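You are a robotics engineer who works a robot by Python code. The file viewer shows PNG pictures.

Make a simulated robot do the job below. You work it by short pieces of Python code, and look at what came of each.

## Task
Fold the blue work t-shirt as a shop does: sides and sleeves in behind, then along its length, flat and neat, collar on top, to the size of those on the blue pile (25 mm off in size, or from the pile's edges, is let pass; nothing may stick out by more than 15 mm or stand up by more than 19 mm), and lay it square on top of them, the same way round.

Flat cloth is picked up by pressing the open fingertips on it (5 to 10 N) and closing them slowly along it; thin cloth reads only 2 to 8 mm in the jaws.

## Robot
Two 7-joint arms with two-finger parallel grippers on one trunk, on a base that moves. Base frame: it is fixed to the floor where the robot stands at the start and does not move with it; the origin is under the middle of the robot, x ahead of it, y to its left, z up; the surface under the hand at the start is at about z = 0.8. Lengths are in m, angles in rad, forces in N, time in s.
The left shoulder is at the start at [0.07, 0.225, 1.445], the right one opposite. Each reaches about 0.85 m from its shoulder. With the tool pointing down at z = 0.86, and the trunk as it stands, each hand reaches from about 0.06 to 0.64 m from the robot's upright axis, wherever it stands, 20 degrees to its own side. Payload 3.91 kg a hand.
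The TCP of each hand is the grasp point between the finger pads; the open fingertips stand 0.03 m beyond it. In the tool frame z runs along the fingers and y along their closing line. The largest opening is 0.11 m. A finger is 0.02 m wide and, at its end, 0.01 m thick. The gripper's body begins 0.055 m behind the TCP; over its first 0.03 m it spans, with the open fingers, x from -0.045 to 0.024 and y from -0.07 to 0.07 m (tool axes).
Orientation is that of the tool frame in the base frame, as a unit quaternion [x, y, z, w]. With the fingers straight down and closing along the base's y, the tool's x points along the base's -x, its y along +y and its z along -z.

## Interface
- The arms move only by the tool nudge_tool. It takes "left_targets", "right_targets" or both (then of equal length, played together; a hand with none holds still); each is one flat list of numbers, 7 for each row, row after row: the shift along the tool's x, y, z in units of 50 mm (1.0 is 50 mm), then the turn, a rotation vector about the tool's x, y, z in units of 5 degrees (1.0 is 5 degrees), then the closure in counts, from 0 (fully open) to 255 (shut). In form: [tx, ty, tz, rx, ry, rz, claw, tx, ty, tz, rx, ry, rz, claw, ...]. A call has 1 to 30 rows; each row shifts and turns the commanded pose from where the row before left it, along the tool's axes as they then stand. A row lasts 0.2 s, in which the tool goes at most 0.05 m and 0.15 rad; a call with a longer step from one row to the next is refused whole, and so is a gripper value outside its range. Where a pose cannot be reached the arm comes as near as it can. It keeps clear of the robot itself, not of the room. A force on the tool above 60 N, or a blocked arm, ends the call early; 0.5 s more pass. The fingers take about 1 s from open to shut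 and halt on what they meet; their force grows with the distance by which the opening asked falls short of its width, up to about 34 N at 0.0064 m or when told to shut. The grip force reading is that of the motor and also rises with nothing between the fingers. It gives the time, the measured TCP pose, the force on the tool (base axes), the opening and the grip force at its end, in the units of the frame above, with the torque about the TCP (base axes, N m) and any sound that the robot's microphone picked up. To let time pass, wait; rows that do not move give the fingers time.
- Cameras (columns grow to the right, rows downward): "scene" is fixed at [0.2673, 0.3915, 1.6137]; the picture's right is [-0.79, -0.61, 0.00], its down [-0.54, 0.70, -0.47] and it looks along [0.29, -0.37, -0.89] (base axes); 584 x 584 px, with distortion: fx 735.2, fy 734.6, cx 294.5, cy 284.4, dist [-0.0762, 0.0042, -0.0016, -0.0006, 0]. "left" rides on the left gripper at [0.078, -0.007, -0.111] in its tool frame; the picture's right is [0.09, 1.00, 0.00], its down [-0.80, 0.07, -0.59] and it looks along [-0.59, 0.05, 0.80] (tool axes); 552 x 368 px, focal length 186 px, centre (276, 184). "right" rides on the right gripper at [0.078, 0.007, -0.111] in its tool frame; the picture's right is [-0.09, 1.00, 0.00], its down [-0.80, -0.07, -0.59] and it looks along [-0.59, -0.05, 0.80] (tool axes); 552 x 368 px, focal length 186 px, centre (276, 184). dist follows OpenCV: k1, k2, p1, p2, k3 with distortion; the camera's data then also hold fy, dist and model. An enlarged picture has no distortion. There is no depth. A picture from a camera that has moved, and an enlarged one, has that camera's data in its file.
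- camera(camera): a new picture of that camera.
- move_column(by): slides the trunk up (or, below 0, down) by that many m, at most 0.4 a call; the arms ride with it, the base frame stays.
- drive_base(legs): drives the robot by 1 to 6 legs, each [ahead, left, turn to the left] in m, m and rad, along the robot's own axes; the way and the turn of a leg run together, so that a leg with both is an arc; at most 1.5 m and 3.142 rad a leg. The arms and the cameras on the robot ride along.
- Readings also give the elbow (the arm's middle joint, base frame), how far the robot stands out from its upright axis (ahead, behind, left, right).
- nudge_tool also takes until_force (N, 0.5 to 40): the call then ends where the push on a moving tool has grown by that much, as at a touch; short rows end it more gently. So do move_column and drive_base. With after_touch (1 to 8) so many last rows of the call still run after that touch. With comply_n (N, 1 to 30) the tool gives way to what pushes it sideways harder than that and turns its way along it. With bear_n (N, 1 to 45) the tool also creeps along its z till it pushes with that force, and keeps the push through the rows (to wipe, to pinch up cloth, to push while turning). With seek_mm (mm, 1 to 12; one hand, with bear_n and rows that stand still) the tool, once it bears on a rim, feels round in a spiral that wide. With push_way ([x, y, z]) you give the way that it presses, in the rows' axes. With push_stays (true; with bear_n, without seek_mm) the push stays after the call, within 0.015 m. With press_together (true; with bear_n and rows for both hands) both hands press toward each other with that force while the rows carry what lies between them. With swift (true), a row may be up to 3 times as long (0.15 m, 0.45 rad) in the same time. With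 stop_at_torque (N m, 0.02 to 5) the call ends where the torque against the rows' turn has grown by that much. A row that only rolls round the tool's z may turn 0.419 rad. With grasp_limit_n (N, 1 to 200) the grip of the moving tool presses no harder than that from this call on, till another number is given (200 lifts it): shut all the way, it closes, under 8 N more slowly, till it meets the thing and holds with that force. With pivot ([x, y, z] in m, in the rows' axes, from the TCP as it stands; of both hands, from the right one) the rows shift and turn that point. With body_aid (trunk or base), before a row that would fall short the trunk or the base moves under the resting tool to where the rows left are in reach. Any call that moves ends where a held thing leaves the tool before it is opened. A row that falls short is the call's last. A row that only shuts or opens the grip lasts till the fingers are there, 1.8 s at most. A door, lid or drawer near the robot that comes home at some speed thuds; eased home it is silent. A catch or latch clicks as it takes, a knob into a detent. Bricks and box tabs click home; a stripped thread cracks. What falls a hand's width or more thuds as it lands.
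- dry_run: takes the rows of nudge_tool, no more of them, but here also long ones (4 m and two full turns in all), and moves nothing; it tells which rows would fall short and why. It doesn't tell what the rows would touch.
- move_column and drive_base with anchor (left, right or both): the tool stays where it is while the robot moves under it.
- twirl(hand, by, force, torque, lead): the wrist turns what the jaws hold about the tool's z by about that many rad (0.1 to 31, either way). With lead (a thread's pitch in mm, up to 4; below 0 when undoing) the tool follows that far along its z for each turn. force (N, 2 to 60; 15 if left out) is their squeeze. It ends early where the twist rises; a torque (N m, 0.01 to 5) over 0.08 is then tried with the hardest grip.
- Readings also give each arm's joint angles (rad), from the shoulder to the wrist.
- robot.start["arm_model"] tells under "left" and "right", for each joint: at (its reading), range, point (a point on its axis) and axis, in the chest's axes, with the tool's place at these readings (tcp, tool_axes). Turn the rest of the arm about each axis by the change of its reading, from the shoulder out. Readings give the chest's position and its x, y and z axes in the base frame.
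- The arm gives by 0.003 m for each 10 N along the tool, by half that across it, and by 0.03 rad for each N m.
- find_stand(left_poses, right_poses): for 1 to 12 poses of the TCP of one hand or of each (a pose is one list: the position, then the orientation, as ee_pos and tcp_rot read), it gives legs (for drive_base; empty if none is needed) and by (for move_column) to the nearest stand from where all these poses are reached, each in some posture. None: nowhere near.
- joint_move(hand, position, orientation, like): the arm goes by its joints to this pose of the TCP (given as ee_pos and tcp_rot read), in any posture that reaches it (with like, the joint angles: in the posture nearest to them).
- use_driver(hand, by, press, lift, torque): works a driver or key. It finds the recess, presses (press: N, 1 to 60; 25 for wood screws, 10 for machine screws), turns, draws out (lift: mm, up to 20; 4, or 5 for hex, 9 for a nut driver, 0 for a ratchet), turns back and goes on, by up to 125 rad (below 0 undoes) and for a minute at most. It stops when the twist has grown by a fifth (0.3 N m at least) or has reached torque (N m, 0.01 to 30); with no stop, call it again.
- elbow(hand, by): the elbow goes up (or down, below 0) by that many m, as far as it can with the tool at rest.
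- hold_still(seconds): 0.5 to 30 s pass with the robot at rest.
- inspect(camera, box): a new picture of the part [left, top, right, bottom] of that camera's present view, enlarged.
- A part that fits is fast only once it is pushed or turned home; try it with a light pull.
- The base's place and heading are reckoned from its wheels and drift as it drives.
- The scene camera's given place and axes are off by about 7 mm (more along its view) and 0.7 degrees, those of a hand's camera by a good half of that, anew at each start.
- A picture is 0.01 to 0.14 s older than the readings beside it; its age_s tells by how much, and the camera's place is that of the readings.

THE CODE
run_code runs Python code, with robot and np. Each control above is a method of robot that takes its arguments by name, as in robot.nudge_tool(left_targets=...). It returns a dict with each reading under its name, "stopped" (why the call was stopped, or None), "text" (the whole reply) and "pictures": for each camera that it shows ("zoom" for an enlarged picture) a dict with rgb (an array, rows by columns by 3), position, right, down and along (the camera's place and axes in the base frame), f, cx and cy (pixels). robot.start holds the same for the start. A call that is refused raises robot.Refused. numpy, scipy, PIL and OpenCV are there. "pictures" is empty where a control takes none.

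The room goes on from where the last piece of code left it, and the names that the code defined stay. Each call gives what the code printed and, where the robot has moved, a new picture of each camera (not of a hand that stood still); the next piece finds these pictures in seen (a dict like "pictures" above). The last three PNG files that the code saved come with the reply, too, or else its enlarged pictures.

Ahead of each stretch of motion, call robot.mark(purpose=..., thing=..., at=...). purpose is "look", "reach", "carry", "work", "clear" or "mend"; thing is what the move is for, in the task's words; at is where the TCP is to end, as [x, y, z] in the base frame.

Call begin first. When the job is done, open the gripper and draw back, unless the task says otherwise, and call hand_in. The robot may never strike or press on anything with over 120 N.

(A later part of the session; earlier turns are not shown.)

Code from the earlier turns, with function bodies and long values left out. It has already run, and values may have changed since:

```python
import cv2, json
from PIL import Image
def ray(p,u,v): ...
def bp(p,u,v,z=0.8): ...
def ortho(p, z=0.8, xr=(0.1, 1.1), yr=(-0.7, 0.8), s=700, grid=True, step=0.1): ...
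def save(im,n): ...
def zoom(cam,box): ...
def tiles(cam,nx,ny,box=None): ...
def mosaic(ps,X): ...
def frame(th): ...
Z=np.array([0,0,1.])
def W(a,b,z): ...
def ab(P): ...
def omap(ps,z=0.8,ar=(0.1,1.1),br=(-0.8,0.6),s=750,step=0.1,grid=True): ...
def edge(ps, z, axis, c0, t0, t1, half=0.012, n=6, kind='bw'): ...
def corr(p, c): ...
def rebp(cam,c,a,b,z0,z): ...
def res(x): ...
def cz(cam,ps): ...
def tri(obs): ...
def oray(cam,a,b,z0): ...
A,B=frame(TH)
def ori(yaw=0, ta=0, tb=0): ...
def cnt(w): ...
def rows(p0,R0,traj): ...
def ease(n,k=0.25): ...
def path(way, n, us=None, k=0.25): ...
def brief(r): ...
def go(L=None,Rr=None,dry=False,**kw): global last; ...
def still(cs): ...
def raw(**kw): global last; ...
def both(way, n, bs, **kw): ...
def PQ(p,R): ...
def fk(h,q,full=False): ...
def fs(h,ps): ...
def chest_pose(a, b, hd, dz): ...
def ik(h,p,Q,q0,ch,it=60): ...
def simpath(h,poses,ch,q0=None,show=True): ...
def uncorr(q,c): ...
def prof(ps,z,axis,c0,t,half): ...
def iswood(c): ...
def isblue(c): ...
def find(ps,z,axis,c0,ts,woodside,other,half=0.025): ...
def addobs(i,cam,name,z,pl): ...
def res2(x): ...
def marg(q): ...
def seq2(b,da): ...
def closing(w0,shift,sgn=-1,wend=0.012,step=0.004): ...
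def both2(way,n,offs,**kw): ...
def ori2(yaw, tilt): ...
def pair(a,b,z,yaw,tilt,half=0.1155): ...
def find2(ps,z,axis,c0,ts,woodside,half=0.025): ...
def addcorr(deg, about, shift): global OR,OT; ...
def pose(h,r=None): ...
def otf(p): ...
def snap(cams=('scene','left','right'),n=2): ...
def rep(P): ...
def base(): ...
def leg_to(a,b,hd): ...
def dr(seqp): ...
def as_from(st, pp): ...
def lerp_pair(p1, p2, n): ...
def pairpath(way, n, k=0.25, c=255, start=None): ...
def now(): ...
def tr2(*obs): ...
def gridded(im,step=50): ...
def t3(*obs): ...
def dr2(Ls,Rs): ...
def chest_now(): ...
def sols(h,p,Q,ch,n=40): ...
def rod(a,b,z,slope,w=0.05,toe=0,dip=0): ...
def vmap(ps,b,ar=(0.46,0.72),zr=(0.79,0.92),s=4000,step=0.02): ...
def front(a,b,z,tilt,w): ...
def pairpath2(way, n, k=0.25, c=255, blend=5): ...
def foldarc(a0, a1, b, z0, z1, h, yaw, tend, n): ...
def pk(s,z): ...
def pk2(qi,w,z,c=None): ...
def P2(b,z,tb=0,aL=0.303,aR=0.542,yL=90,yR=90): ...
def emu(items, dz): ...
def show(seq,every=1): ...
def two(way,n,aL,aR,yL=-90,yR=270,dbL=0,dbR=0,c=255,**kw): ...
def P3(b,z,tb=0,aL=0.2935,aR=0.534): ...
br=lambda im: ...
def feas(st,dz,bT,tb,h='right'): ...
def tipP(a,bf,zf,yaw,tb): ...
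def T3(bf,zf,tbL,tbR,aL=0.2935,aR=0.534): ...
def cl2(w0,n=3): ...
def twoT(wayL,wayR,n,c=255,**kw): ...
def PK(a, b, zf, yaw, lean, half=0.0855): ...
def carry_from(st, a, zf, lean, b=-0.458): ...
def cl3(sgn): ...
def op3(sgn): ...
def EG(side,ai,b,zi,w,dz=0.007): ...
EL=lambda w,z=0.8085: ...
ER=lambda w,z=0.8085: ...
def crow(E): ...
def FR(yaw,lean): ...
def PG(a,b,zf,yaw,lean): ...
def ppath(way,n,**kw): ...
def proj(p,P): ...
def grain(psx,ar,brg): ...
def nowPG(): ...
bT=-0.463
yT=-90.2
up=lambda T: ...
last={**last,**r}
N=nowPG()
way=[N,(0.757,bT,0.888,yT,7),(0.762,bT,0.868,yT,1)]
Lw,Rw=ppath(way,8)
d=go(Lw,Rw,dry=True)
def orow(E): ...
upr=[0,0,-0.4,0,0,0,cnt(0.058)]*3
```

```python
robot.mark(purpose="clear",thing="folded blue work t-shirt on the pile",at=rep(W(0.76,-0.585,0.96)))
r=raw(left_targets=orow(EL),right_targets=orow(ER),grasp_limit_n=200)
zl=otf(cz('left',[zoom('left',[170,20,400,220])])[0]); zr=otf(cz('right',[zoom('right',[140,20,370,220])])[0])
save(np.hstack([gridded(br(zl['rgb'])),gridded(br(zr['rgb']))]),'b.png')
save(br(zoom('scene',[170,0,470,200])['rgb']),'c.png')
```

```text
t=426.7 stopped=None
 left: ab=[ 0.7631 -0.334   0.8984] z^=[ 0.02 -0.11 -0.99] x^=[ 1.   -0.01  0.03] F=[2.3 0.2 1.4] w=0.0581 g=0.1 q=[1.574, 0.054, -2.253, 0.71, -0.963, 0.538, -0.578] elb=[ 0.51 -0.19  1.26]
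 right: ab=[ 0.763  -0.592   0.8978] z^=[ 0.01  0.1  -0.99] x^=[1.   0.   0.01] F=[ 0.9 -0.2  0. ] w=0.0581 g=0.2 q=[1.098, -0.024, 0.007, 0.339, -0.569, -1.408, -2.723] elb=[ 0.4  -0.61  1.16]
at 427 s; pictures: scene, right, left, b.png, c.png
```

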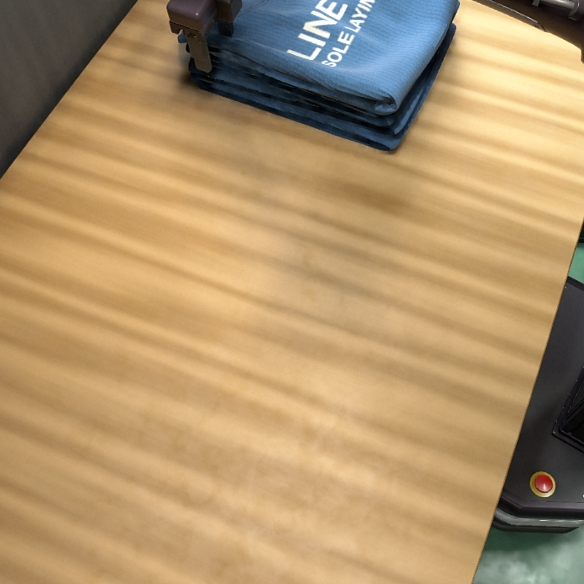

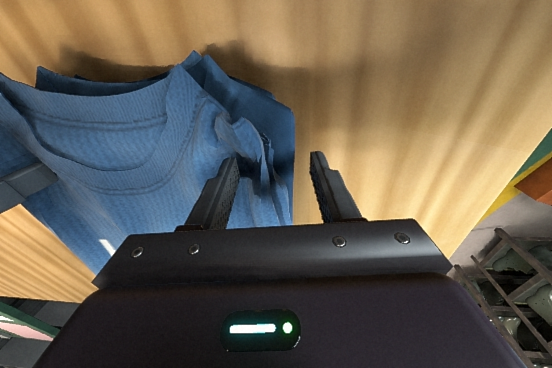

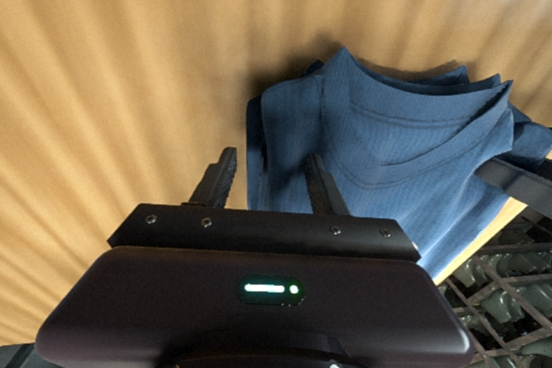

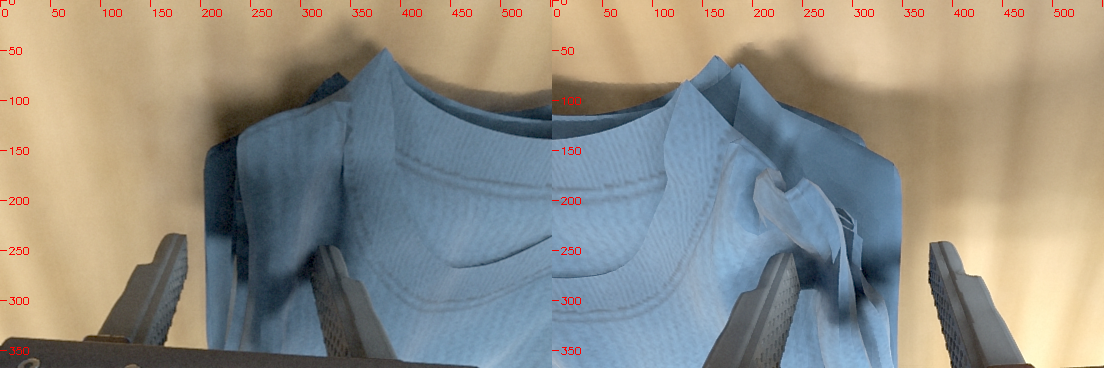

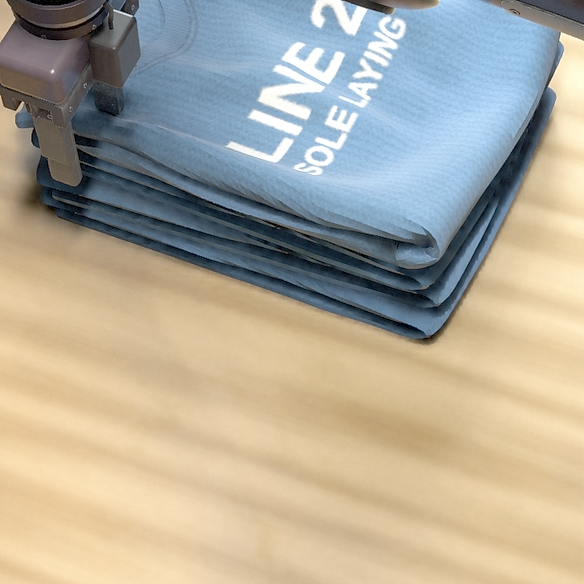

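```python
pl,Rl=pose('left'); pr,Rr_=pose('right'); c58=cnt(0.058)
Lw=path([(pl,Rl,c58),(pl+W(-0.002,0.003,0.04),Rl,c58),(W(0.68,-0.29,1.06),ori(yaw=-90,ta=12,tb=-12),c58)],12,us=[0,.3,1])
Rw=path([(pr,Rr_,c58),(pr+W(-0.002,-0.003,0.04),Rr_,c58),(W(0.70,-0.605,1.03),ori(yaw=270,ta=12,tb=6),c58)],12,us=[0,.3,1])
d=go(Lw,Rw,dry=True)
if 'every row' in d['text']:
    r=go(Lw,Rw)
    ps=snap(('scene','left','right'),3)
    ims=[omap(ps[h],z=0.875,ar=(0.42,0.88),br=(-0.66,-0.26),s=1300,step=0.04) for h in('scene','left','right')]
    save(np.hstack(ims),'a.png')
    save(br(zoom('scene',[170,0,480,170])['rgb']),'c.png')
```

```text
every row is in reach
t=431.4 stopped=None
 left: ab=[ 0.6799 -0.2915  1.0601] z^=[ 0.2  -0.2  -0.96] x^=[0.98 0.04 0.2 ] F=[ 2.8 -0.9  2.3] w=0.0581 g=0.1 q=[1.93, 0.644, -1.936, 1.672, -1.126, 0.154, -0.335] elb=[ 0.48 -0.01  1.36]
 right: ab=[ 0.6967 -0.6034  1.0304] z^=[ 0.21  0.1  -0.97] x^=[ 0.98 -0.03  0.21] F=[ 1.5 -0.6 -1. ] w=0.0581 g=0.0 q=[0.749, -0.274, 0.393, 1.372, -0.841, -1.972, -2.677] elb=[ 0.35 -0.54  1.07]
at 431 s; pictures: scene, right, left, a.png, c.png
```

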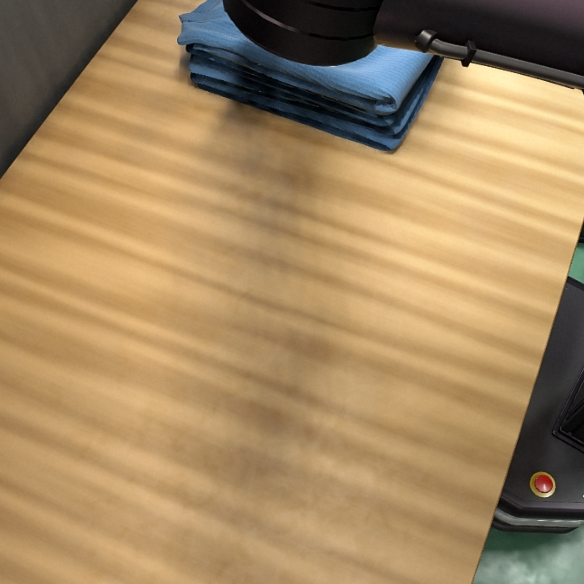

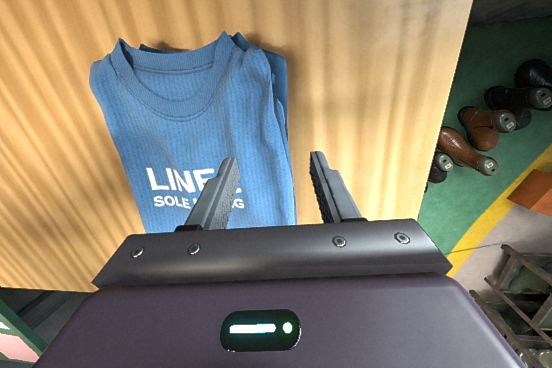

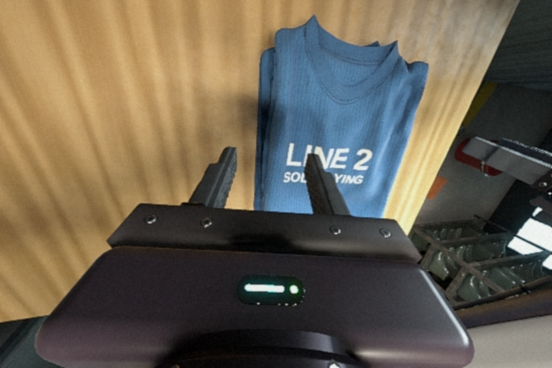

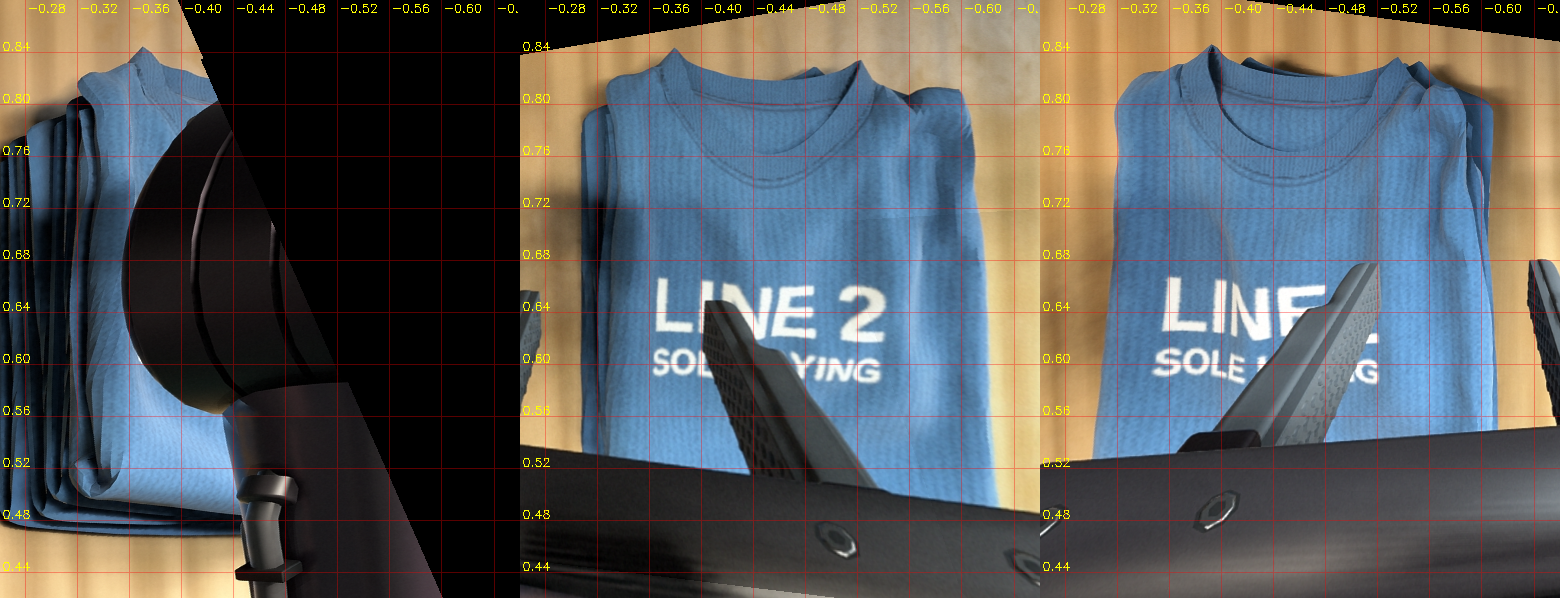

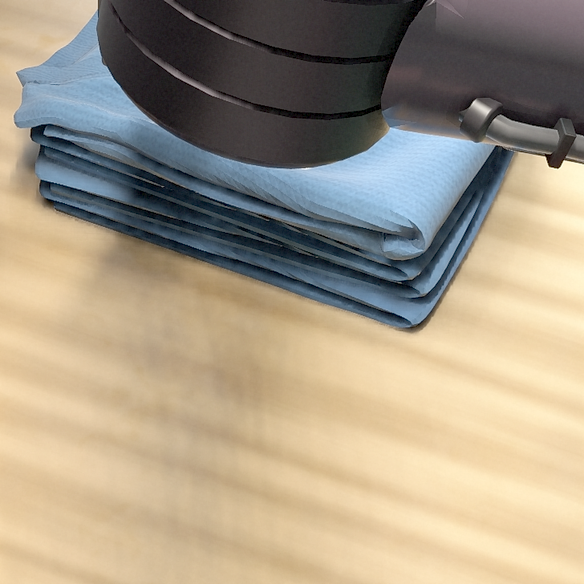

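```python
def zs_(cam,x0,y0,x1,y1,nx,ny):
    out=[]; xs=np.linspace(x0,x1,nx+1); ys=np.linspace(y0,y1,ny+1)
    for i in range(nx):
        for j in range(ny):
            out.append(otf(cz(cam,[zoom(cam,[max(0,xs[i]-3),max(0,ys[j]-3),min(552,xs[i+1]+3),min(368,ys[j+1]+3)])])[0]))
    return out
TL=zs_('left',250,10,440,225,2,3); TR=zs_('right',85,25,305,235,2,3)
def hmap(TA,TB,ar,brg,zr=np.arange(0.855,0.925,0.001),s=1500,sig=9):
    sc=[]
    for z in zr:
        ims=[omap(T,z=z,ar=ar,br=brg,s=s,grid=False).astype(np.float32) for T in (TA,TB)]
        ok=np.ones(ims[0].shape[:2],np.float32); gs=[]
        for im in ims:
            ok*=((im[...,2]>im[...,0]-12)&(im[...,2]>95)); g=np.log(im[...,1]+5); g=cv2.GaussianBlur(g,(0,0),1.0)-cv2.GaussianBlur(g,(0,0),5)
            g=g/np.sqrt(cv2.GaussianBlur(g*g,(0,0),4)+1e-5); gs.append(g)
        f=lambda x:cv2.GaussianBlur(x*ok,(0,0),sig)
        sc.append(f(gs[0]*gs[1])/np.sqrt(f(gs[0]**2)*f(gs[1]**2)+1e-9)*(cv2.GaussianBlur(ok,(0,0),sig)>0.5))
    sc=np.array(sc); return zr[sc.argmax(0)],sc.max(0),sc
ar=(0.52,0.86); brg=(-0.62,-0.31)
Hm,Cm,SC=hmap(TL,TR,ar,brg)
col=cv2.applyColorMap(np.clip((Hm-0.855)/0.06*255,0,255).astype(np.uint8),cv2.COLORMAP_JET)[...,::-1].copy(); col[Cm<0.25]=0
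save(np.hstack([omap(TL,z=0.88,ar=ar,br=brg,s=1500,step=0.04),omap(TR,z=0.88,ar=ar,br=brg,s=1500,step=0.04),col]),'a.png')
for a in np.arange(0.84,0.53,-0.02):
    i=int((ar[1]-a)*1500); print('%.2f'%a,' '.join(('%3d'%round((Hm[i,j]-0.8)*1000) if Cm[i,j]>0.3 else '  .') for j in [int((brg[1]-b)*1500) for b in np.arange(-0.33,-0.611,-0.02)]))
```

```text
0.84   .   .   .   .   .   .   .   .   .   .   .   .   .   .   .
0.82   .  83  77  73  62   .   .   .   .  71  60   .   .   .   .
0.80   .   .   .   .   .  57  55   .  74  71   .   .  77   .   .
0.78  61  72  72  81 116   .  80  75  74  80 120   .  83   .   .
0.76  63  60  85  76  80   .  59   .  73  74  85  82  84  66   .
0.74  72  66  70  70  71  76  70  75  73   .  87  60  87  68   .
0.72   .  61  55  89  74  59  76 120   .  78  88 125  96  65   .
0.70   .  67  79  79 109  61 125 118 105  79  57  91  87  95   .
0.68   .  56  79  79  64  89  85  73  79   .  58  77  72  95   .
0.66   .  65  79  79  80 111  88  85   .   .   . 104  84  63   .
0.64  65  65  80  78   .  88  85   . 100  93  94  94  84  62   .
0.62  68 111  80  78   .   .  71  55   .   .  92 110  85  97   .
0.60  69  83  80  79   .   .   .  89   .  65  87  82  85  97  75
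0.58  97   .  64  79  80   .   .   . 100  81   .  90  85  92  58
0.56  89   .   . 109   .   .   .   .  98  81   .  76  84   .  66
0.54  89  73   .   .   .   .   .   .   .   .   .   .   .   .   .
at 431 s; pictures: a.png
```

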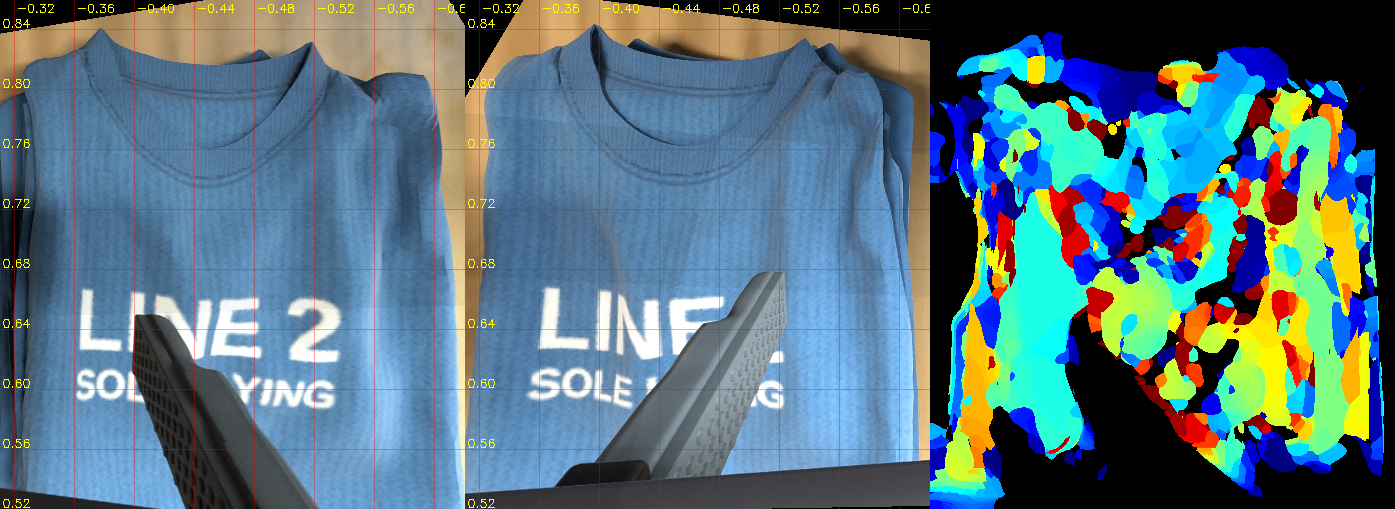

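```python
print(pose('left'),pose('right'))
```

```text
(array([ 0.73060268, -0.11602044,  1.0601    ]), Rotation.from_matrix(array([[ 0.93970426,  0.2400969 ,  0.24353517],
                            [ 0.28025119, -0.94875654, -0.14601476],
                            [ 0.19599789,  0.20546171, -0.958838  ]]))) (array([ 0.82330856, -0.41433283,  1.0304    ]), Rotation.from_matrix(array([[ 0.95386875,  0.23899857,  0.18169781],
                            [ 0.21343662, -0.96545969,  0.14944026],
                            [ 0.21113792, -0.10376543, -0.97193287]])))
at 431 s; pictures: none, as the robot has not moved
```

```python
ps={c:robot.camera(camera=c)['pictures'][c] for c in('scene','left','right')}
save(np.array(Image.fromarray(ps['scene']['rgb']).resize((1000,1000))),'s.png')
save(gridded(br(np.array(Image.fromarray(ps['left']['rgb']).resize((1104,736))))),'l.png')
save(gridded(br(np.array(Image.fromarray(ps['right']['rgb']).resize((1104,736))))),'r.png')
```

```text
at 431 s; pictures: s.png, l.png, r.png
```

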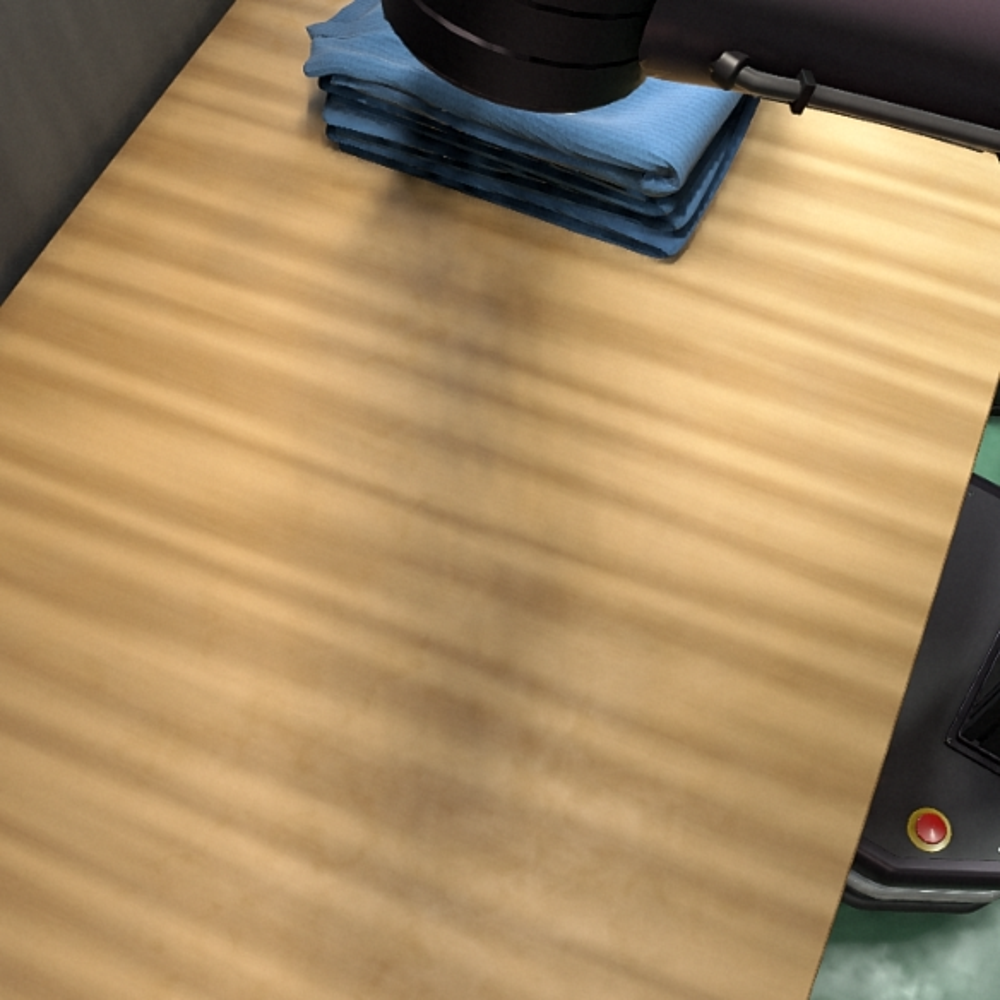

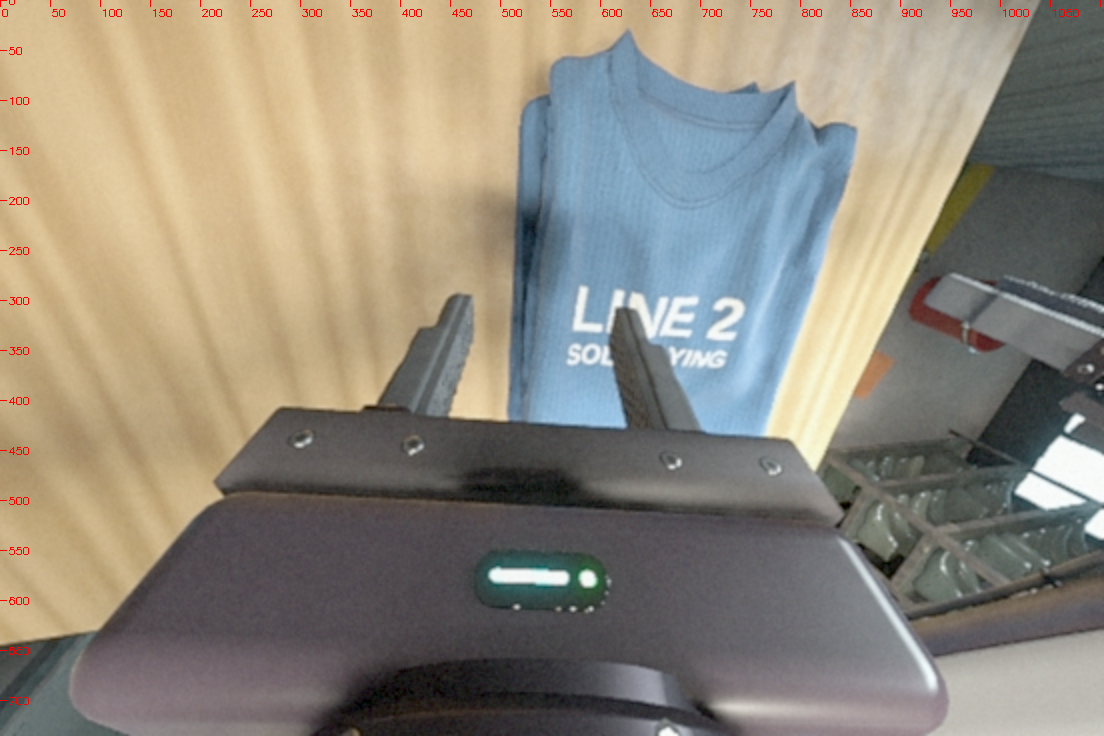

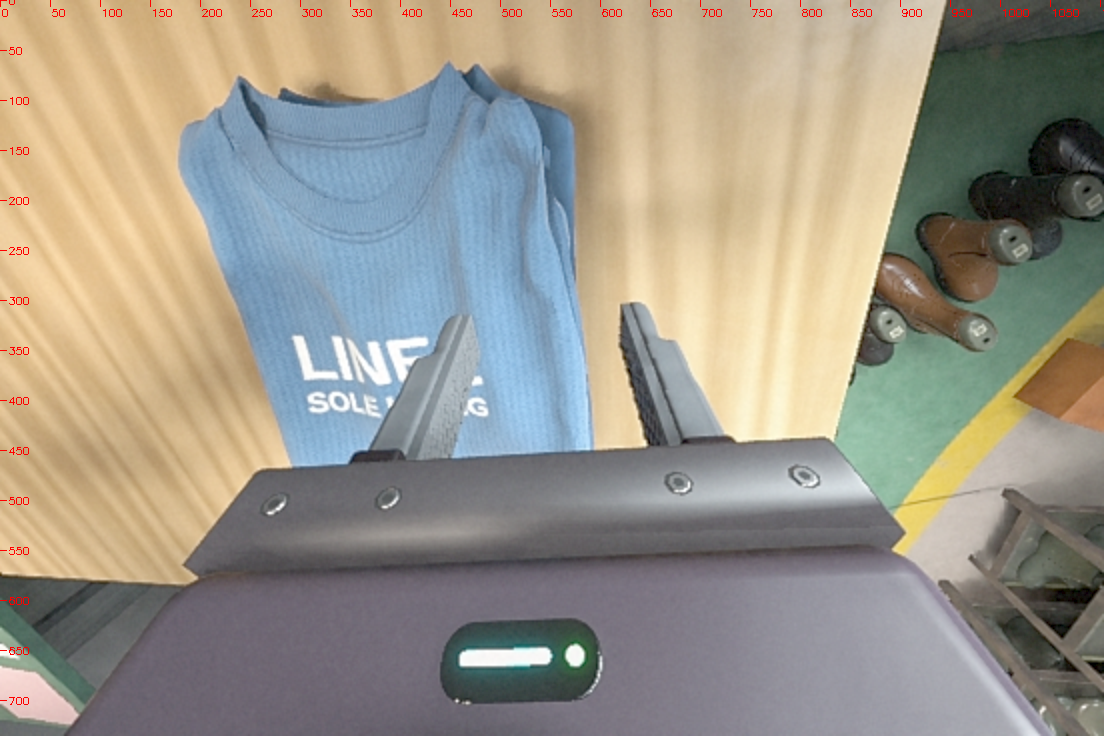

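```python
zl=otf(cz('left',[zoom('left',[350,20,450,170])])[0]); zr=otf(cz('right',[zoom('right',[190,20,310,180])])[0]); zs=cz('scene',[zoom('scene',[330,20,470,160])])[0]
save(gridded(br(zl['rgb'])),'l.png'); save(gridded(br(zr['rgb'])),'r.png'); save(gridded(zs['rgb']),'s.png')
print(zl['rgb'].shape,zr['rgb'].shape,zs['rgb'].shape)
```

```text
(368, 552, 3) (368, 552, 3) (584, 584, 3)
at 431 s; pictures: l.png, r.png, s.png
```

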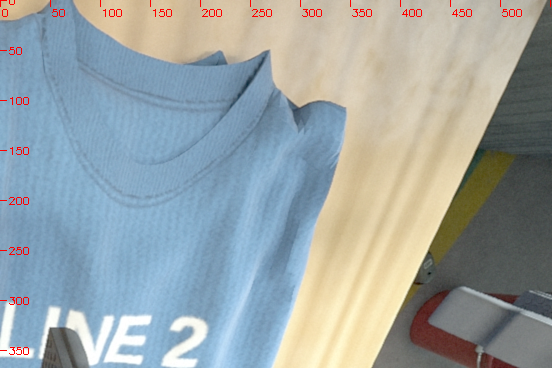

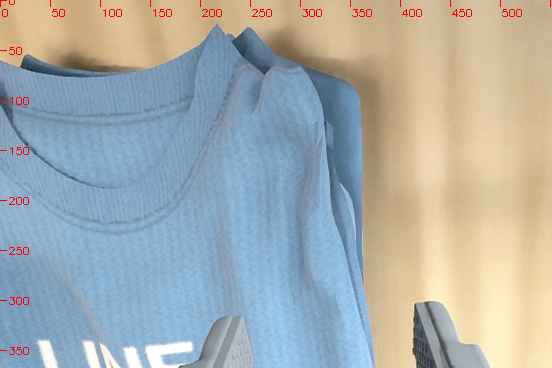

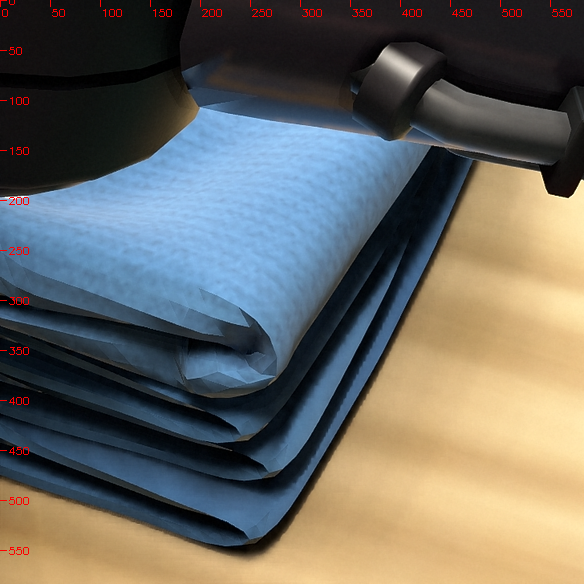

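```python
zl=otf(cz('left',[zoom('left',[380,35,440,85])])[0]); zr=otf(cz('right',[zoom('right',[215,25,295,85])])[0])
def up(im,k=2): return np.array(Image.fromarray(im).resize((im.shape[1]*k,im.shape[0]*k),Image.BICUBIC))
def con(im):
    g=im.astype(np.float32); m=cv2.GaussianBlur(g,(0,0),25); return np.clip(m+(g-m)*2.5,0,255).astype(np.uint8)
save(gridded(con(up(zl['rgb']))),'l.png'); save(gridded(con(up(zr['rgb']))),'r.png')
```

```text
at 431 s; pictures: l.png, r.png
```

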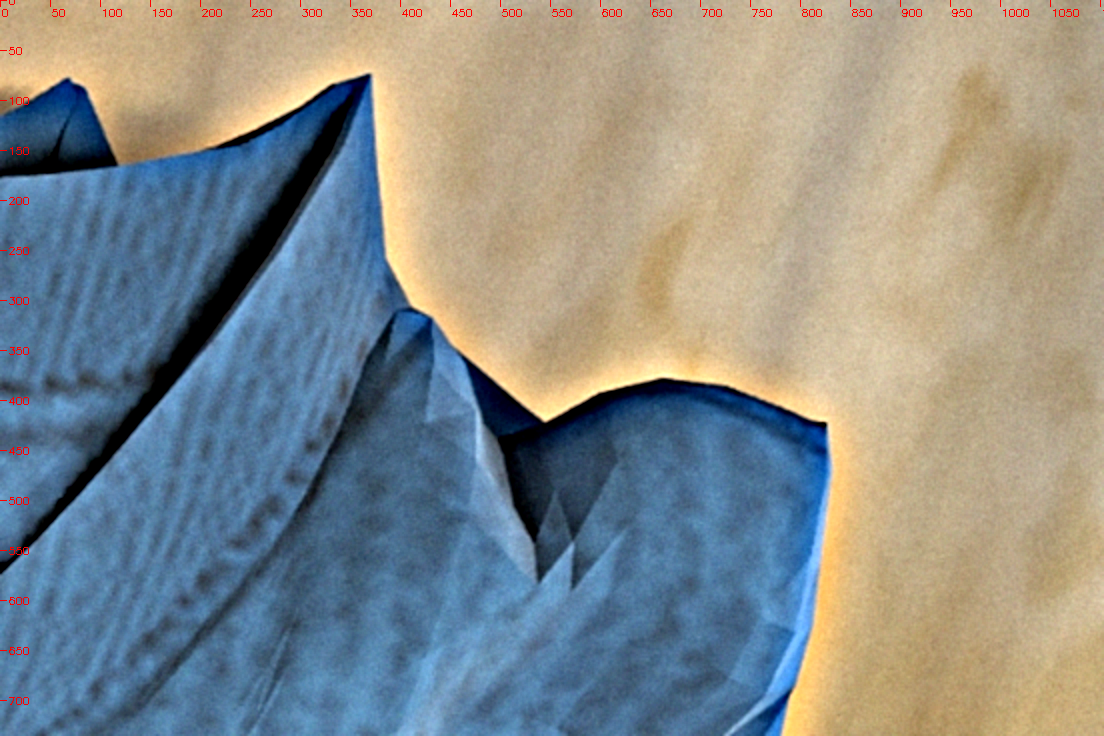

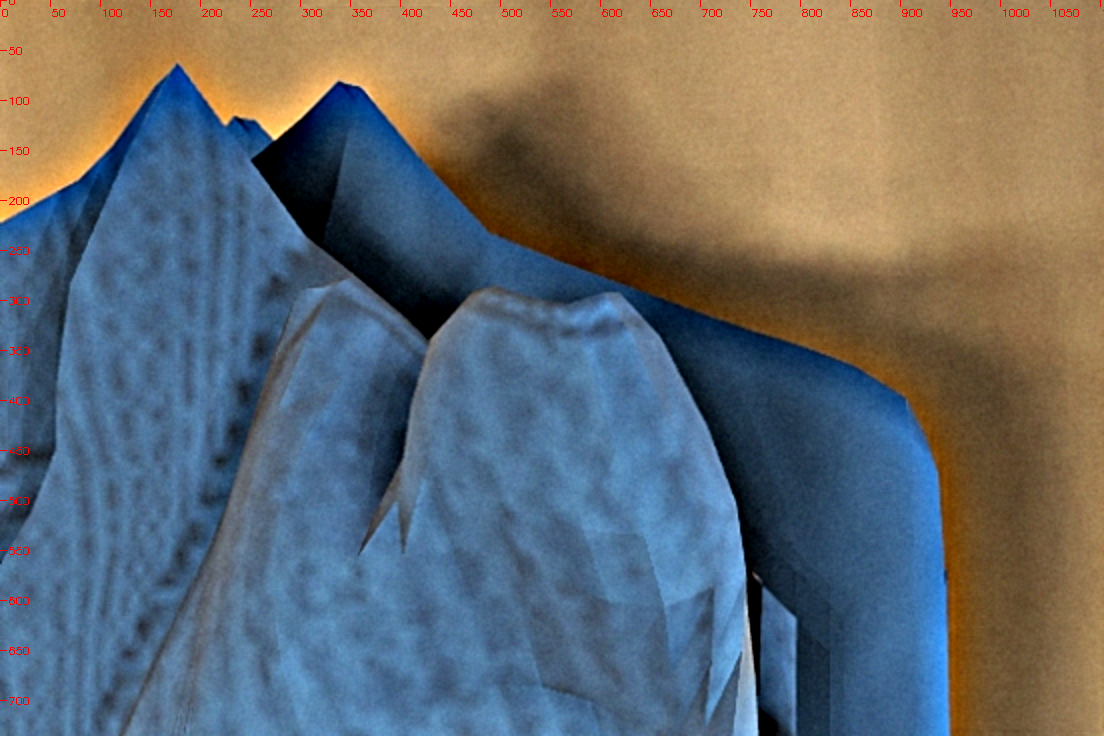

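```python
def T(l,r): return t3((zl,l[0]/2,l[1]/2),(zr,r[0]/2,r[1]/2))
print('neck pt',T((371,74),(178,65)))
print('pile neck',T((70,79),(338,82)), T((85,86),(360,87)))
print('zig1',T((538,582),(360,553)),'zig2',T((573,590),(403,552)))
print('bump1',T((412,308),(345,280)))
print('corner',T((828,424),(620,294)),T((828,424),(660,332)),T((665,379),(490,288)))
```

```text
neck pt ([0.838, -0.532, 0.864], [0.001, 0.001])
pile neck ([0.85, -0.534, 0.81], [0.0019, 0.0019]) ([0.85, -0.537, 0.809], [0.0017, 0.0017])
zig1 ([0.79, -0.551, 0.89], [0.0009, 0.0009]) zig2 ([0.789, -0.556, 0.89], [0.0009, 0.0009])
bump1 ([0.819, -0.547, 0.864], [0.0009, 0.0009])
corner ([0.808, -0.581, 0.892], [0.0008, 0.0008]) ([0.807, -0.583, 0.889], [0.0009, 0.0009]) ([0.812, -0.566, 0.883], [0.001, 0.001])
at 431 s; pictures: none, as the robot has not moved
```

```python
TL=zs_('left',255,10,440,225,3,5); TR=zs_('right',80,20,305,240,3,5)
ar=(0.54,0.86); brg=(-0.62,-0.31)
im=np.hstack([omap(T_,z=0.88,ar=ar,br=brg,s=2000,step=0.05) for T_ in (TL,TR)])
save(con(im),'o.png')
```

```text
at 431 s; pictures: o.png
```

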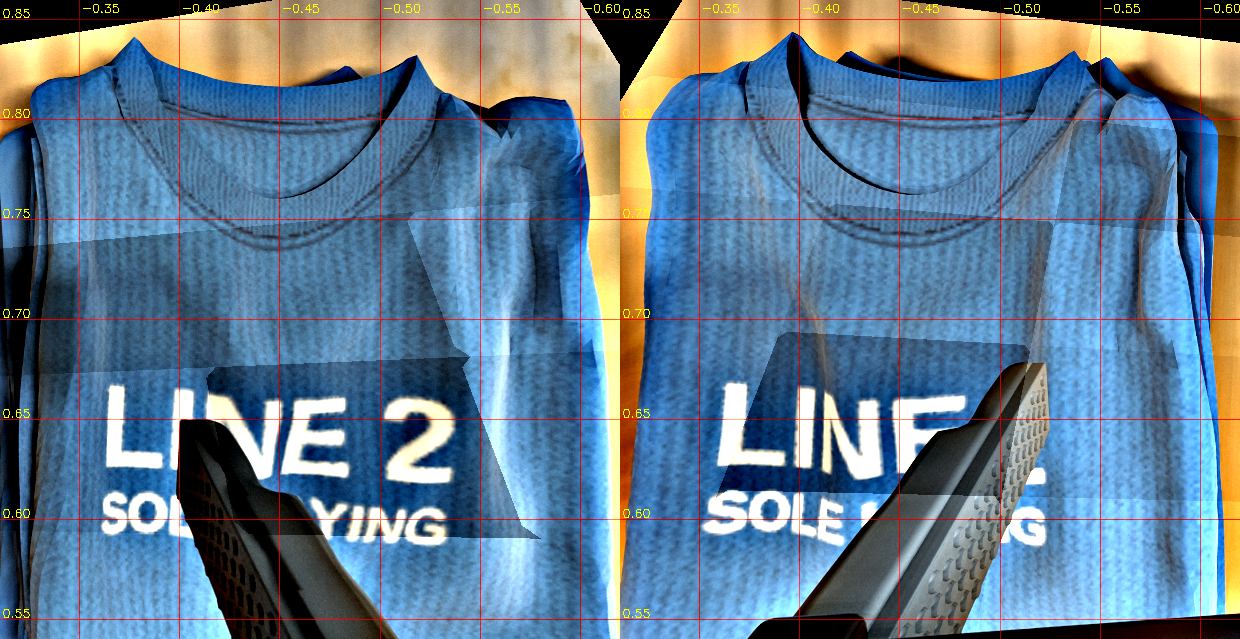

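```python
def hp_tiles(Ts):
    out=[]
    for p in Ts:
        im=p['rgb'].astype(np.float32); 
        ok=((im[...,2]>im[...,0]+18)|(im.min(2)>190)&(abs(im[...,2]-im[...,0])<25)).astype(np.float32)
        ok=cv2.erode(ok,np.ones((3,3)))
        g=np.log(im.sum(2)+20)
        m=cv2.GaussianBlur(g*ok,(0,0),14)/(cv2.GaussianBlur(ok,(0,0),14)+1e-6)
        g=(g-m)*ok
        q=dict(p); q['g']=np.dstack([g,ok]).astype(np.float32); out.append(q)
    return out
def mosf(ps,X):
    acc=np.zeros(X.shape[:2]+(2,),np.float32); best=np.full(X.shape[:2],-1.0)
    for p in ps:
        u,v=proj(p,X); h,w=p['rgb'].shape[:2]
        m=np.minimum(np.minimum(u,w-1-u),np.minimum(v,h-1-v))
        if m.max()<=0: continue
        im=cv2.remap(p['g'],u.astype('f4'),v.astype('f4'),cv2.INTER_LINEAR)
        k=(m>best)&(m>0); acc[k]=im[k]; best[k]=m[k]
    return acc
def grid(ar,brg,s):
    Wd=int((brg[1]-brg[0])*s); H=int((ar[1]-ar[0])*s)
    return np.meshgrid(ar[1]-(np.arange(H)+.5)/s,brg[1]-(np.arange(Wd)+.5)/s,indexing='ij')
def nrm(m,s1=1.2,s2=5):
    g,ok=m[...,0],(m[...,1]>0.9).astype(np.float32)
    f=lambda x,s:cv2.GaussianBlur(x*ok,(0,0),s)/(cv2.GaussianBlur(ok,(0,0),s)+1e-6)
    g=f(g,s1)-f(g,s2); g=g/np.sqrt(f(g*g,5)+2e-6); return g*ok,ok
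HL,HR=hp_tiles(TL),hp_tiles(TR)
s=1500; ga,gb=grid(ar,brg,s); zr_=np.arange(0.858,0.910,0.001)
VL=[nrm(mosf(HL,ga[...,None]*A+gb[...,None]*B+z*Z)) for z in zr_]
VR=[nrm(mosf(HR,ga[...,None]*A+gb[...,None]*B+z*Z)) for z in zr_]
res={}
for da in range(-6,7):
    sc=[]
    for (g1,o1),(g2,o2) in zip(VL,VR):
        g2=np.roll(g2,da,0); o=o1*np.roll(o2,da,0)
        f=lambda x:cv2.GaussianBlur(x*o,(0,0),7)
        sc.append(f(g1*g2)/np.sqrt(f(g1*g1)*f(g2*g2)+1e-4))
    res[da]=np.array(sc)
    m=res[da].max(0); H_=m.shape[0]
    print(da,[round(float(m[i*H_//4:(i+1)*H_//4,60:400].mean()),3) for i in range(4)],[round(float(m[60:400,i*115:(i+1)*115].mean()),3) for i in range(4)])
```

```text
-6 [0.306, 0.483, 0.542, 0.399] [0.579, 0.48, 0.454, 0.554]
-5 [0.303, 0.48, 0.537, 0.402] [0.58, 0.476, 0.453, 0.555]
-4 [0.298, 0.477, 0.533, 0.406] [0.582, 0.472, 0.446, 0.554]
-3 [0.292, 0.474, 0.539, 0.411] [0.584, 0.475, 0.442, 0.553]
-2 [0.292, 0.474, 0.554, 0.419] [0.588, 0.488, 0.451, 0.55]
-1 [0.295, 0.479, 0.584, 0.439] [0.599, 0.512, 0.471, 0.552]
0 [0.305, 0.506, 0.622, 0.463] [0.62, 0.553, 0.498, 0.561]
1 [0.327, 0.561, 0.653, 0.474] [0.643, 0.604, 0.54, 0.572]
2 [0.358, 0.604, 0.654, 0.461] [0.652, 0.638, 0.566, 0.576]
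3 [0.368, 0.593, 0.623, 0.437] [0.637, 0.624, 0.552, 0.568]
4 [0.345, 0.544, 0.586, 0.415] [0.609, 0.572, 0.509, 0.558]
5 [0.32, 0.503, 0.562, 0.403] [0.591, 0.531, 0.474, 0.551]
6 [0.3, 0.486, 0.552, 0.399] [0.582, 0.514, 0.454, 0.549]
at 431 s; pictures: none, as the robot has not moved
```

```python
def sgm(C,P1=0.012,Pmax=0.6):
    n=C.shape[0]; D=np.minimum(P1*np.abs(np.arange(n)[:,None]-np.arange(n)[None])**1.5*3,Pmax).astype(np.float32)
    tot=np.zeros_like(C)
    for ax in(1,2):
        Cc=np.moveaxis(C,ax,0)
        for rng in(range(Cc.shape[0]),range(Cc.shape[0]-1,-1,-1)):
            Lr=np.zeros_like(Cc); prev=None
            for i in rng:
                cur=Cc[i] if prev is None else Cc[i]+(prev[None]+D[:,:,None]).min(1)-prev.min(0)
                Lr[i]=cur; prev=cur
            tot+=np.moveaxis(Lr,0,ax)
    return tot
S=np.maximum(np.maximum(res[1],res[2]),res[3])[:,::3,::3]
tot=sgm((1-S).astype(np.float32),0.05,2.0); k=tot.argmin(0); Hm=zr_[k]; conf=np.take_along_axis(S,k[None],0)[0]
def showH(Hm,conf,ar,brg,name,thr=0.4,lo=0.86,hi=0.905):
    c=cv2.applyColorMap(np.clip((Hm-lo)/(hi-lo)*255,0,255).astype(np.uint8),cv2.COLORMAP_JET)[...,::-1].copy(); c[conf<thr]//=4
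    sc=900/Hm.shape[0]; c=cv2.resize(c,None,fx=sc,fy=sc,interpolation=cv2.INTER_NEAREST); s_=c.shape[0]/(ar[1]-ar[0])
    for a_ in np.arange(np.ceil(ar[0]/0.02)*0.02+0.01,ar[1],0.02):
        for b_ in np.arange(np.ceil(brg[0]/0.02)*0.02+0.01,brg[1],0.02):
            y,x=int((ar[1]-a_)*s_),int((brg[1]-b_)*s_); i,j=min(int(y/sc),Hm.shape[0]-1),min(int(x/sc),Hm.shape[1]-1)
            if conf[i,j]>thr: cv2.putText(c,str(int(round((Hm[i,j]-0.8)*1000))),(x-8,y+4),0,0.42,(0,0,0),1)
            cv2.putText(c,f'{b_:.2f}',(x-18,12),0,0.36,(255,255,255),1)
        cv2.putText(c,f'{a_:.2f}',(0,y+4),0,0.36,(255,255,255),1)
    save(c,name)
showH(Hm,conf,ar,brg,'h.png')
print(np.percentile(Hm[conf>0.5],[5,25,50,75,95,99]))
```

```text
[0.862 0.873 0.881 0.887 0.9   0.91 ]
at 431 s; pictures: h.png
```

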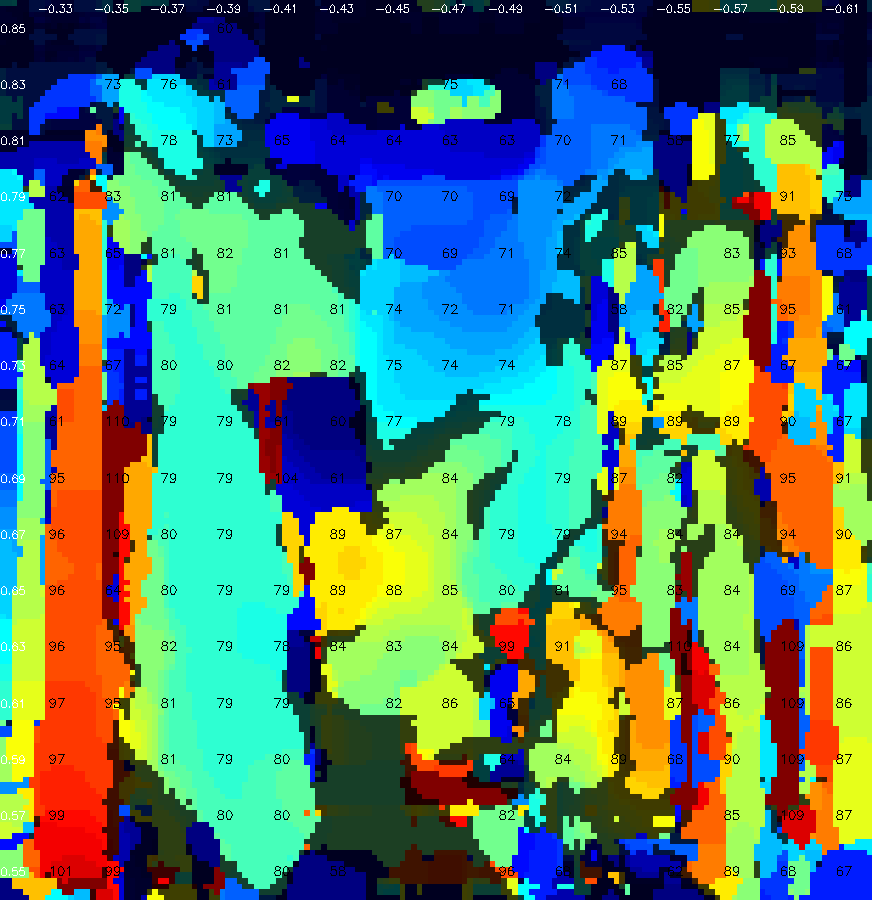

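```python
brief(last)
pR,RR=pose('right'); pL,RL=pose('left')
for yaw in(180,360):
    R1=ori(yaw,0,0)
    way=[(pR,RR,cnt(0.058)),(W(0.73,-0.57,0.96),R1,cnt(0.085)),(W(0.735,-0.565,0.906),R1,cnt(0.085)),(W(0.735,-0.582,0.906),R1,cnt(0.085))]
    pts=path(way,24,us=[0,0.7,0.9,1])
    print(yaw); go(Rr=pts,dry=True)
```

```text
t=431.4 stopped=None
 left: ab=[ 0.6799 -0.2915  1.0601] z^=[ 0.2  -0.2  -0.96] x^=[0.98 0.04 0.2 ] F=[ 2.8 -0.9  2.3] w=0.0581 g=0.1 q=[1.93, 0.644, -1.936, 1.672, -1.126, 0.154, -0.335] elb=[ 0.48 -0.01  1.36]
 right: ab=[ 0.6967 -0.6034  1.0304] z^=[ 0.21  0.1  -0.97] x^=[ 0.98 -0.03  0.21] F=[ 1.5 -0.6 -1. ] w=0.0581 g=0.0 q=[0.749, -0.274, 0.393, 1.372, -0.841, -1.972, -2.677] elb=[ 0.35 -0.54  1.07]
180
every row is in reach
360
right hand would fall short: row 12, 13, 14, 15, 17, 19 (row 12: joint 5, 7 at its end (1 is at the shoulder); short by 0.003 m and 0.052 rad; another posture of the arm reaches the last pose; with body_aid the robot looks for a place from which the rows are in reach)
at 431 s; pictures: scene
```

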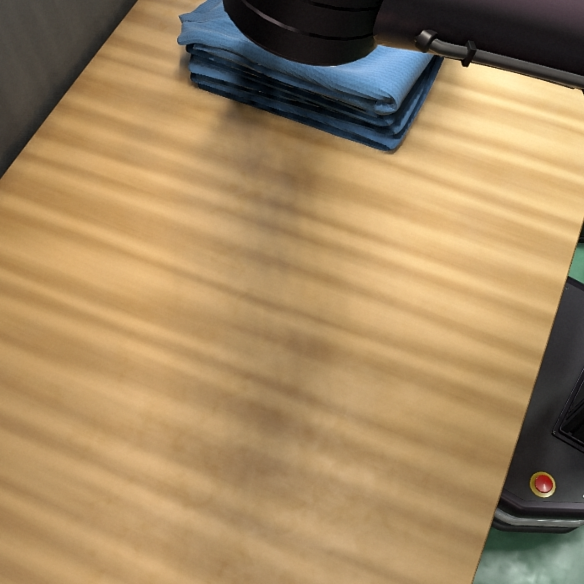

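```python
R1=ori(180,0,0); c1=cnt(0.085)
way=[(pR,RR,cnt(0.058)),(W(0.733,-0.572,0.965),R1,c1),(W(0.735,-0.568,0.935),R1,c1)]
pts=path(way,15,us=[0,0.85,1])
_=simpath('right',[(p,R) for p,R,c in pts[2::3]]+[(W(0.735,-0.58,0.906),R1)],chest_now())
r=go(Rr=pts,dry=True)
if 'every row' in r['text']:
    robot.mark(purpose='reach',thing='right shoulder of the folded t-shirt',at=rep(W(0.735,-0.568,0.935)))
    go(Rr=pts)
```

```text
right [ 0.71 -0.6   1.03] q [ 0.77 -0.22  0.28  1.3  -0.76 -1.93 -2.43] err 0.000 elbow [ 0.36 -0.54  1.08]
   right [ 0.72 -0.59  1.01] q [ 0.79 -0.16  0.12  1.2  -0.56 -1.88 -2.05] err 0.000 elbow [ 0.36 -0.56  1.08]
   right [ 0.73 -0.58  0.99] q [ 0.82 -0.12  0.    1.07 -0.34 -1.84 -1.73] err 0.000 elbow [ 0.37 -0.57  1.09]
   right [ 0.73 -0.57  0.96] q [ 0.86 -0.12 -0.07  0.92 -0.14 -1.79 -1.46] err 0.000 elbow [ 0.38 -0.57  1.09]
   right [ 0.73 -0.57  0.94] q [ 0.85 -0.12 -0.08  0.86 -0.13 -1.72 -1.46] err 0.000 elbow [ 0.38 -0.57  1.09]
   right [ 0.74 -0.58  0.91] q [ 0.85 -0.1  -0.08  0.79 -0.13 -1.64 -1.47] err 0.000 elbow [ 0.37 -0.58  1.09]
every row is in reach
t=435.6 stopped=None
 left: ab=[ 0.6803 -0.2908  1.0603] z^=[ 0.2  -0.2  -0.96] x^=[0.98 0.04 0.2 ] F=[ 2.8 -0.9  1.7] w=0.0581 g=0.0 q=[1.932, 0.646, -1.936, 1.672, -1.126, 0.154, -0.335] elb=[ 0.48 -0.01  1.36]
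 right: ab=[ 0.7341 -0.569   0.935 ] z^=[-0. -0. -1.] x^=[ 0. -1.  0.] F=[ 2.3 -0.6 -0.1] w=0.0847 g=0.1 q=[0.824, -0.113, -0.079, 0.911, -0.129, -1.738, -1.468] elb=[ 0.36 -0.58  1.09]
at 436 s; pictures: scene, right
```

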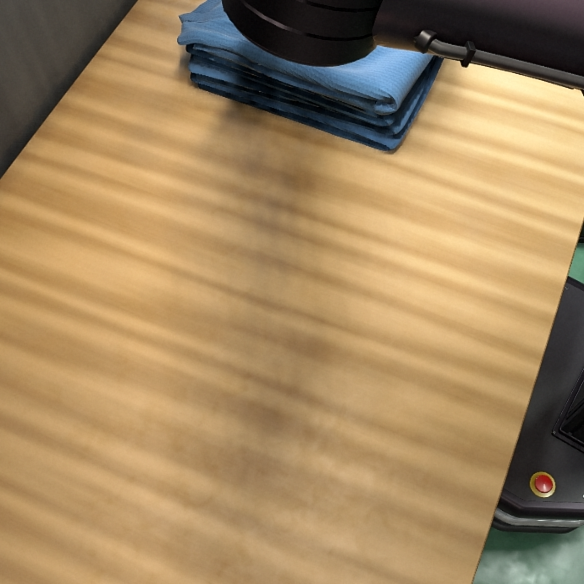

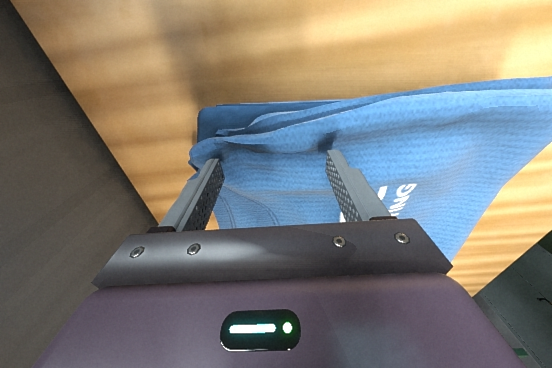

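```python
zr=otf(cz('right',[zoom('right',[170,70,400,200])])[0]); zl=otf(cz('left',[zoom('left',[330,30,470,215])])[0])
save(gridded(up(zr['rgb'])),'r.png'); save(gridded(br(up(zl['rgb']))),'l.png')
```

```text
at 436 s; pictures: r.png, l.png
```

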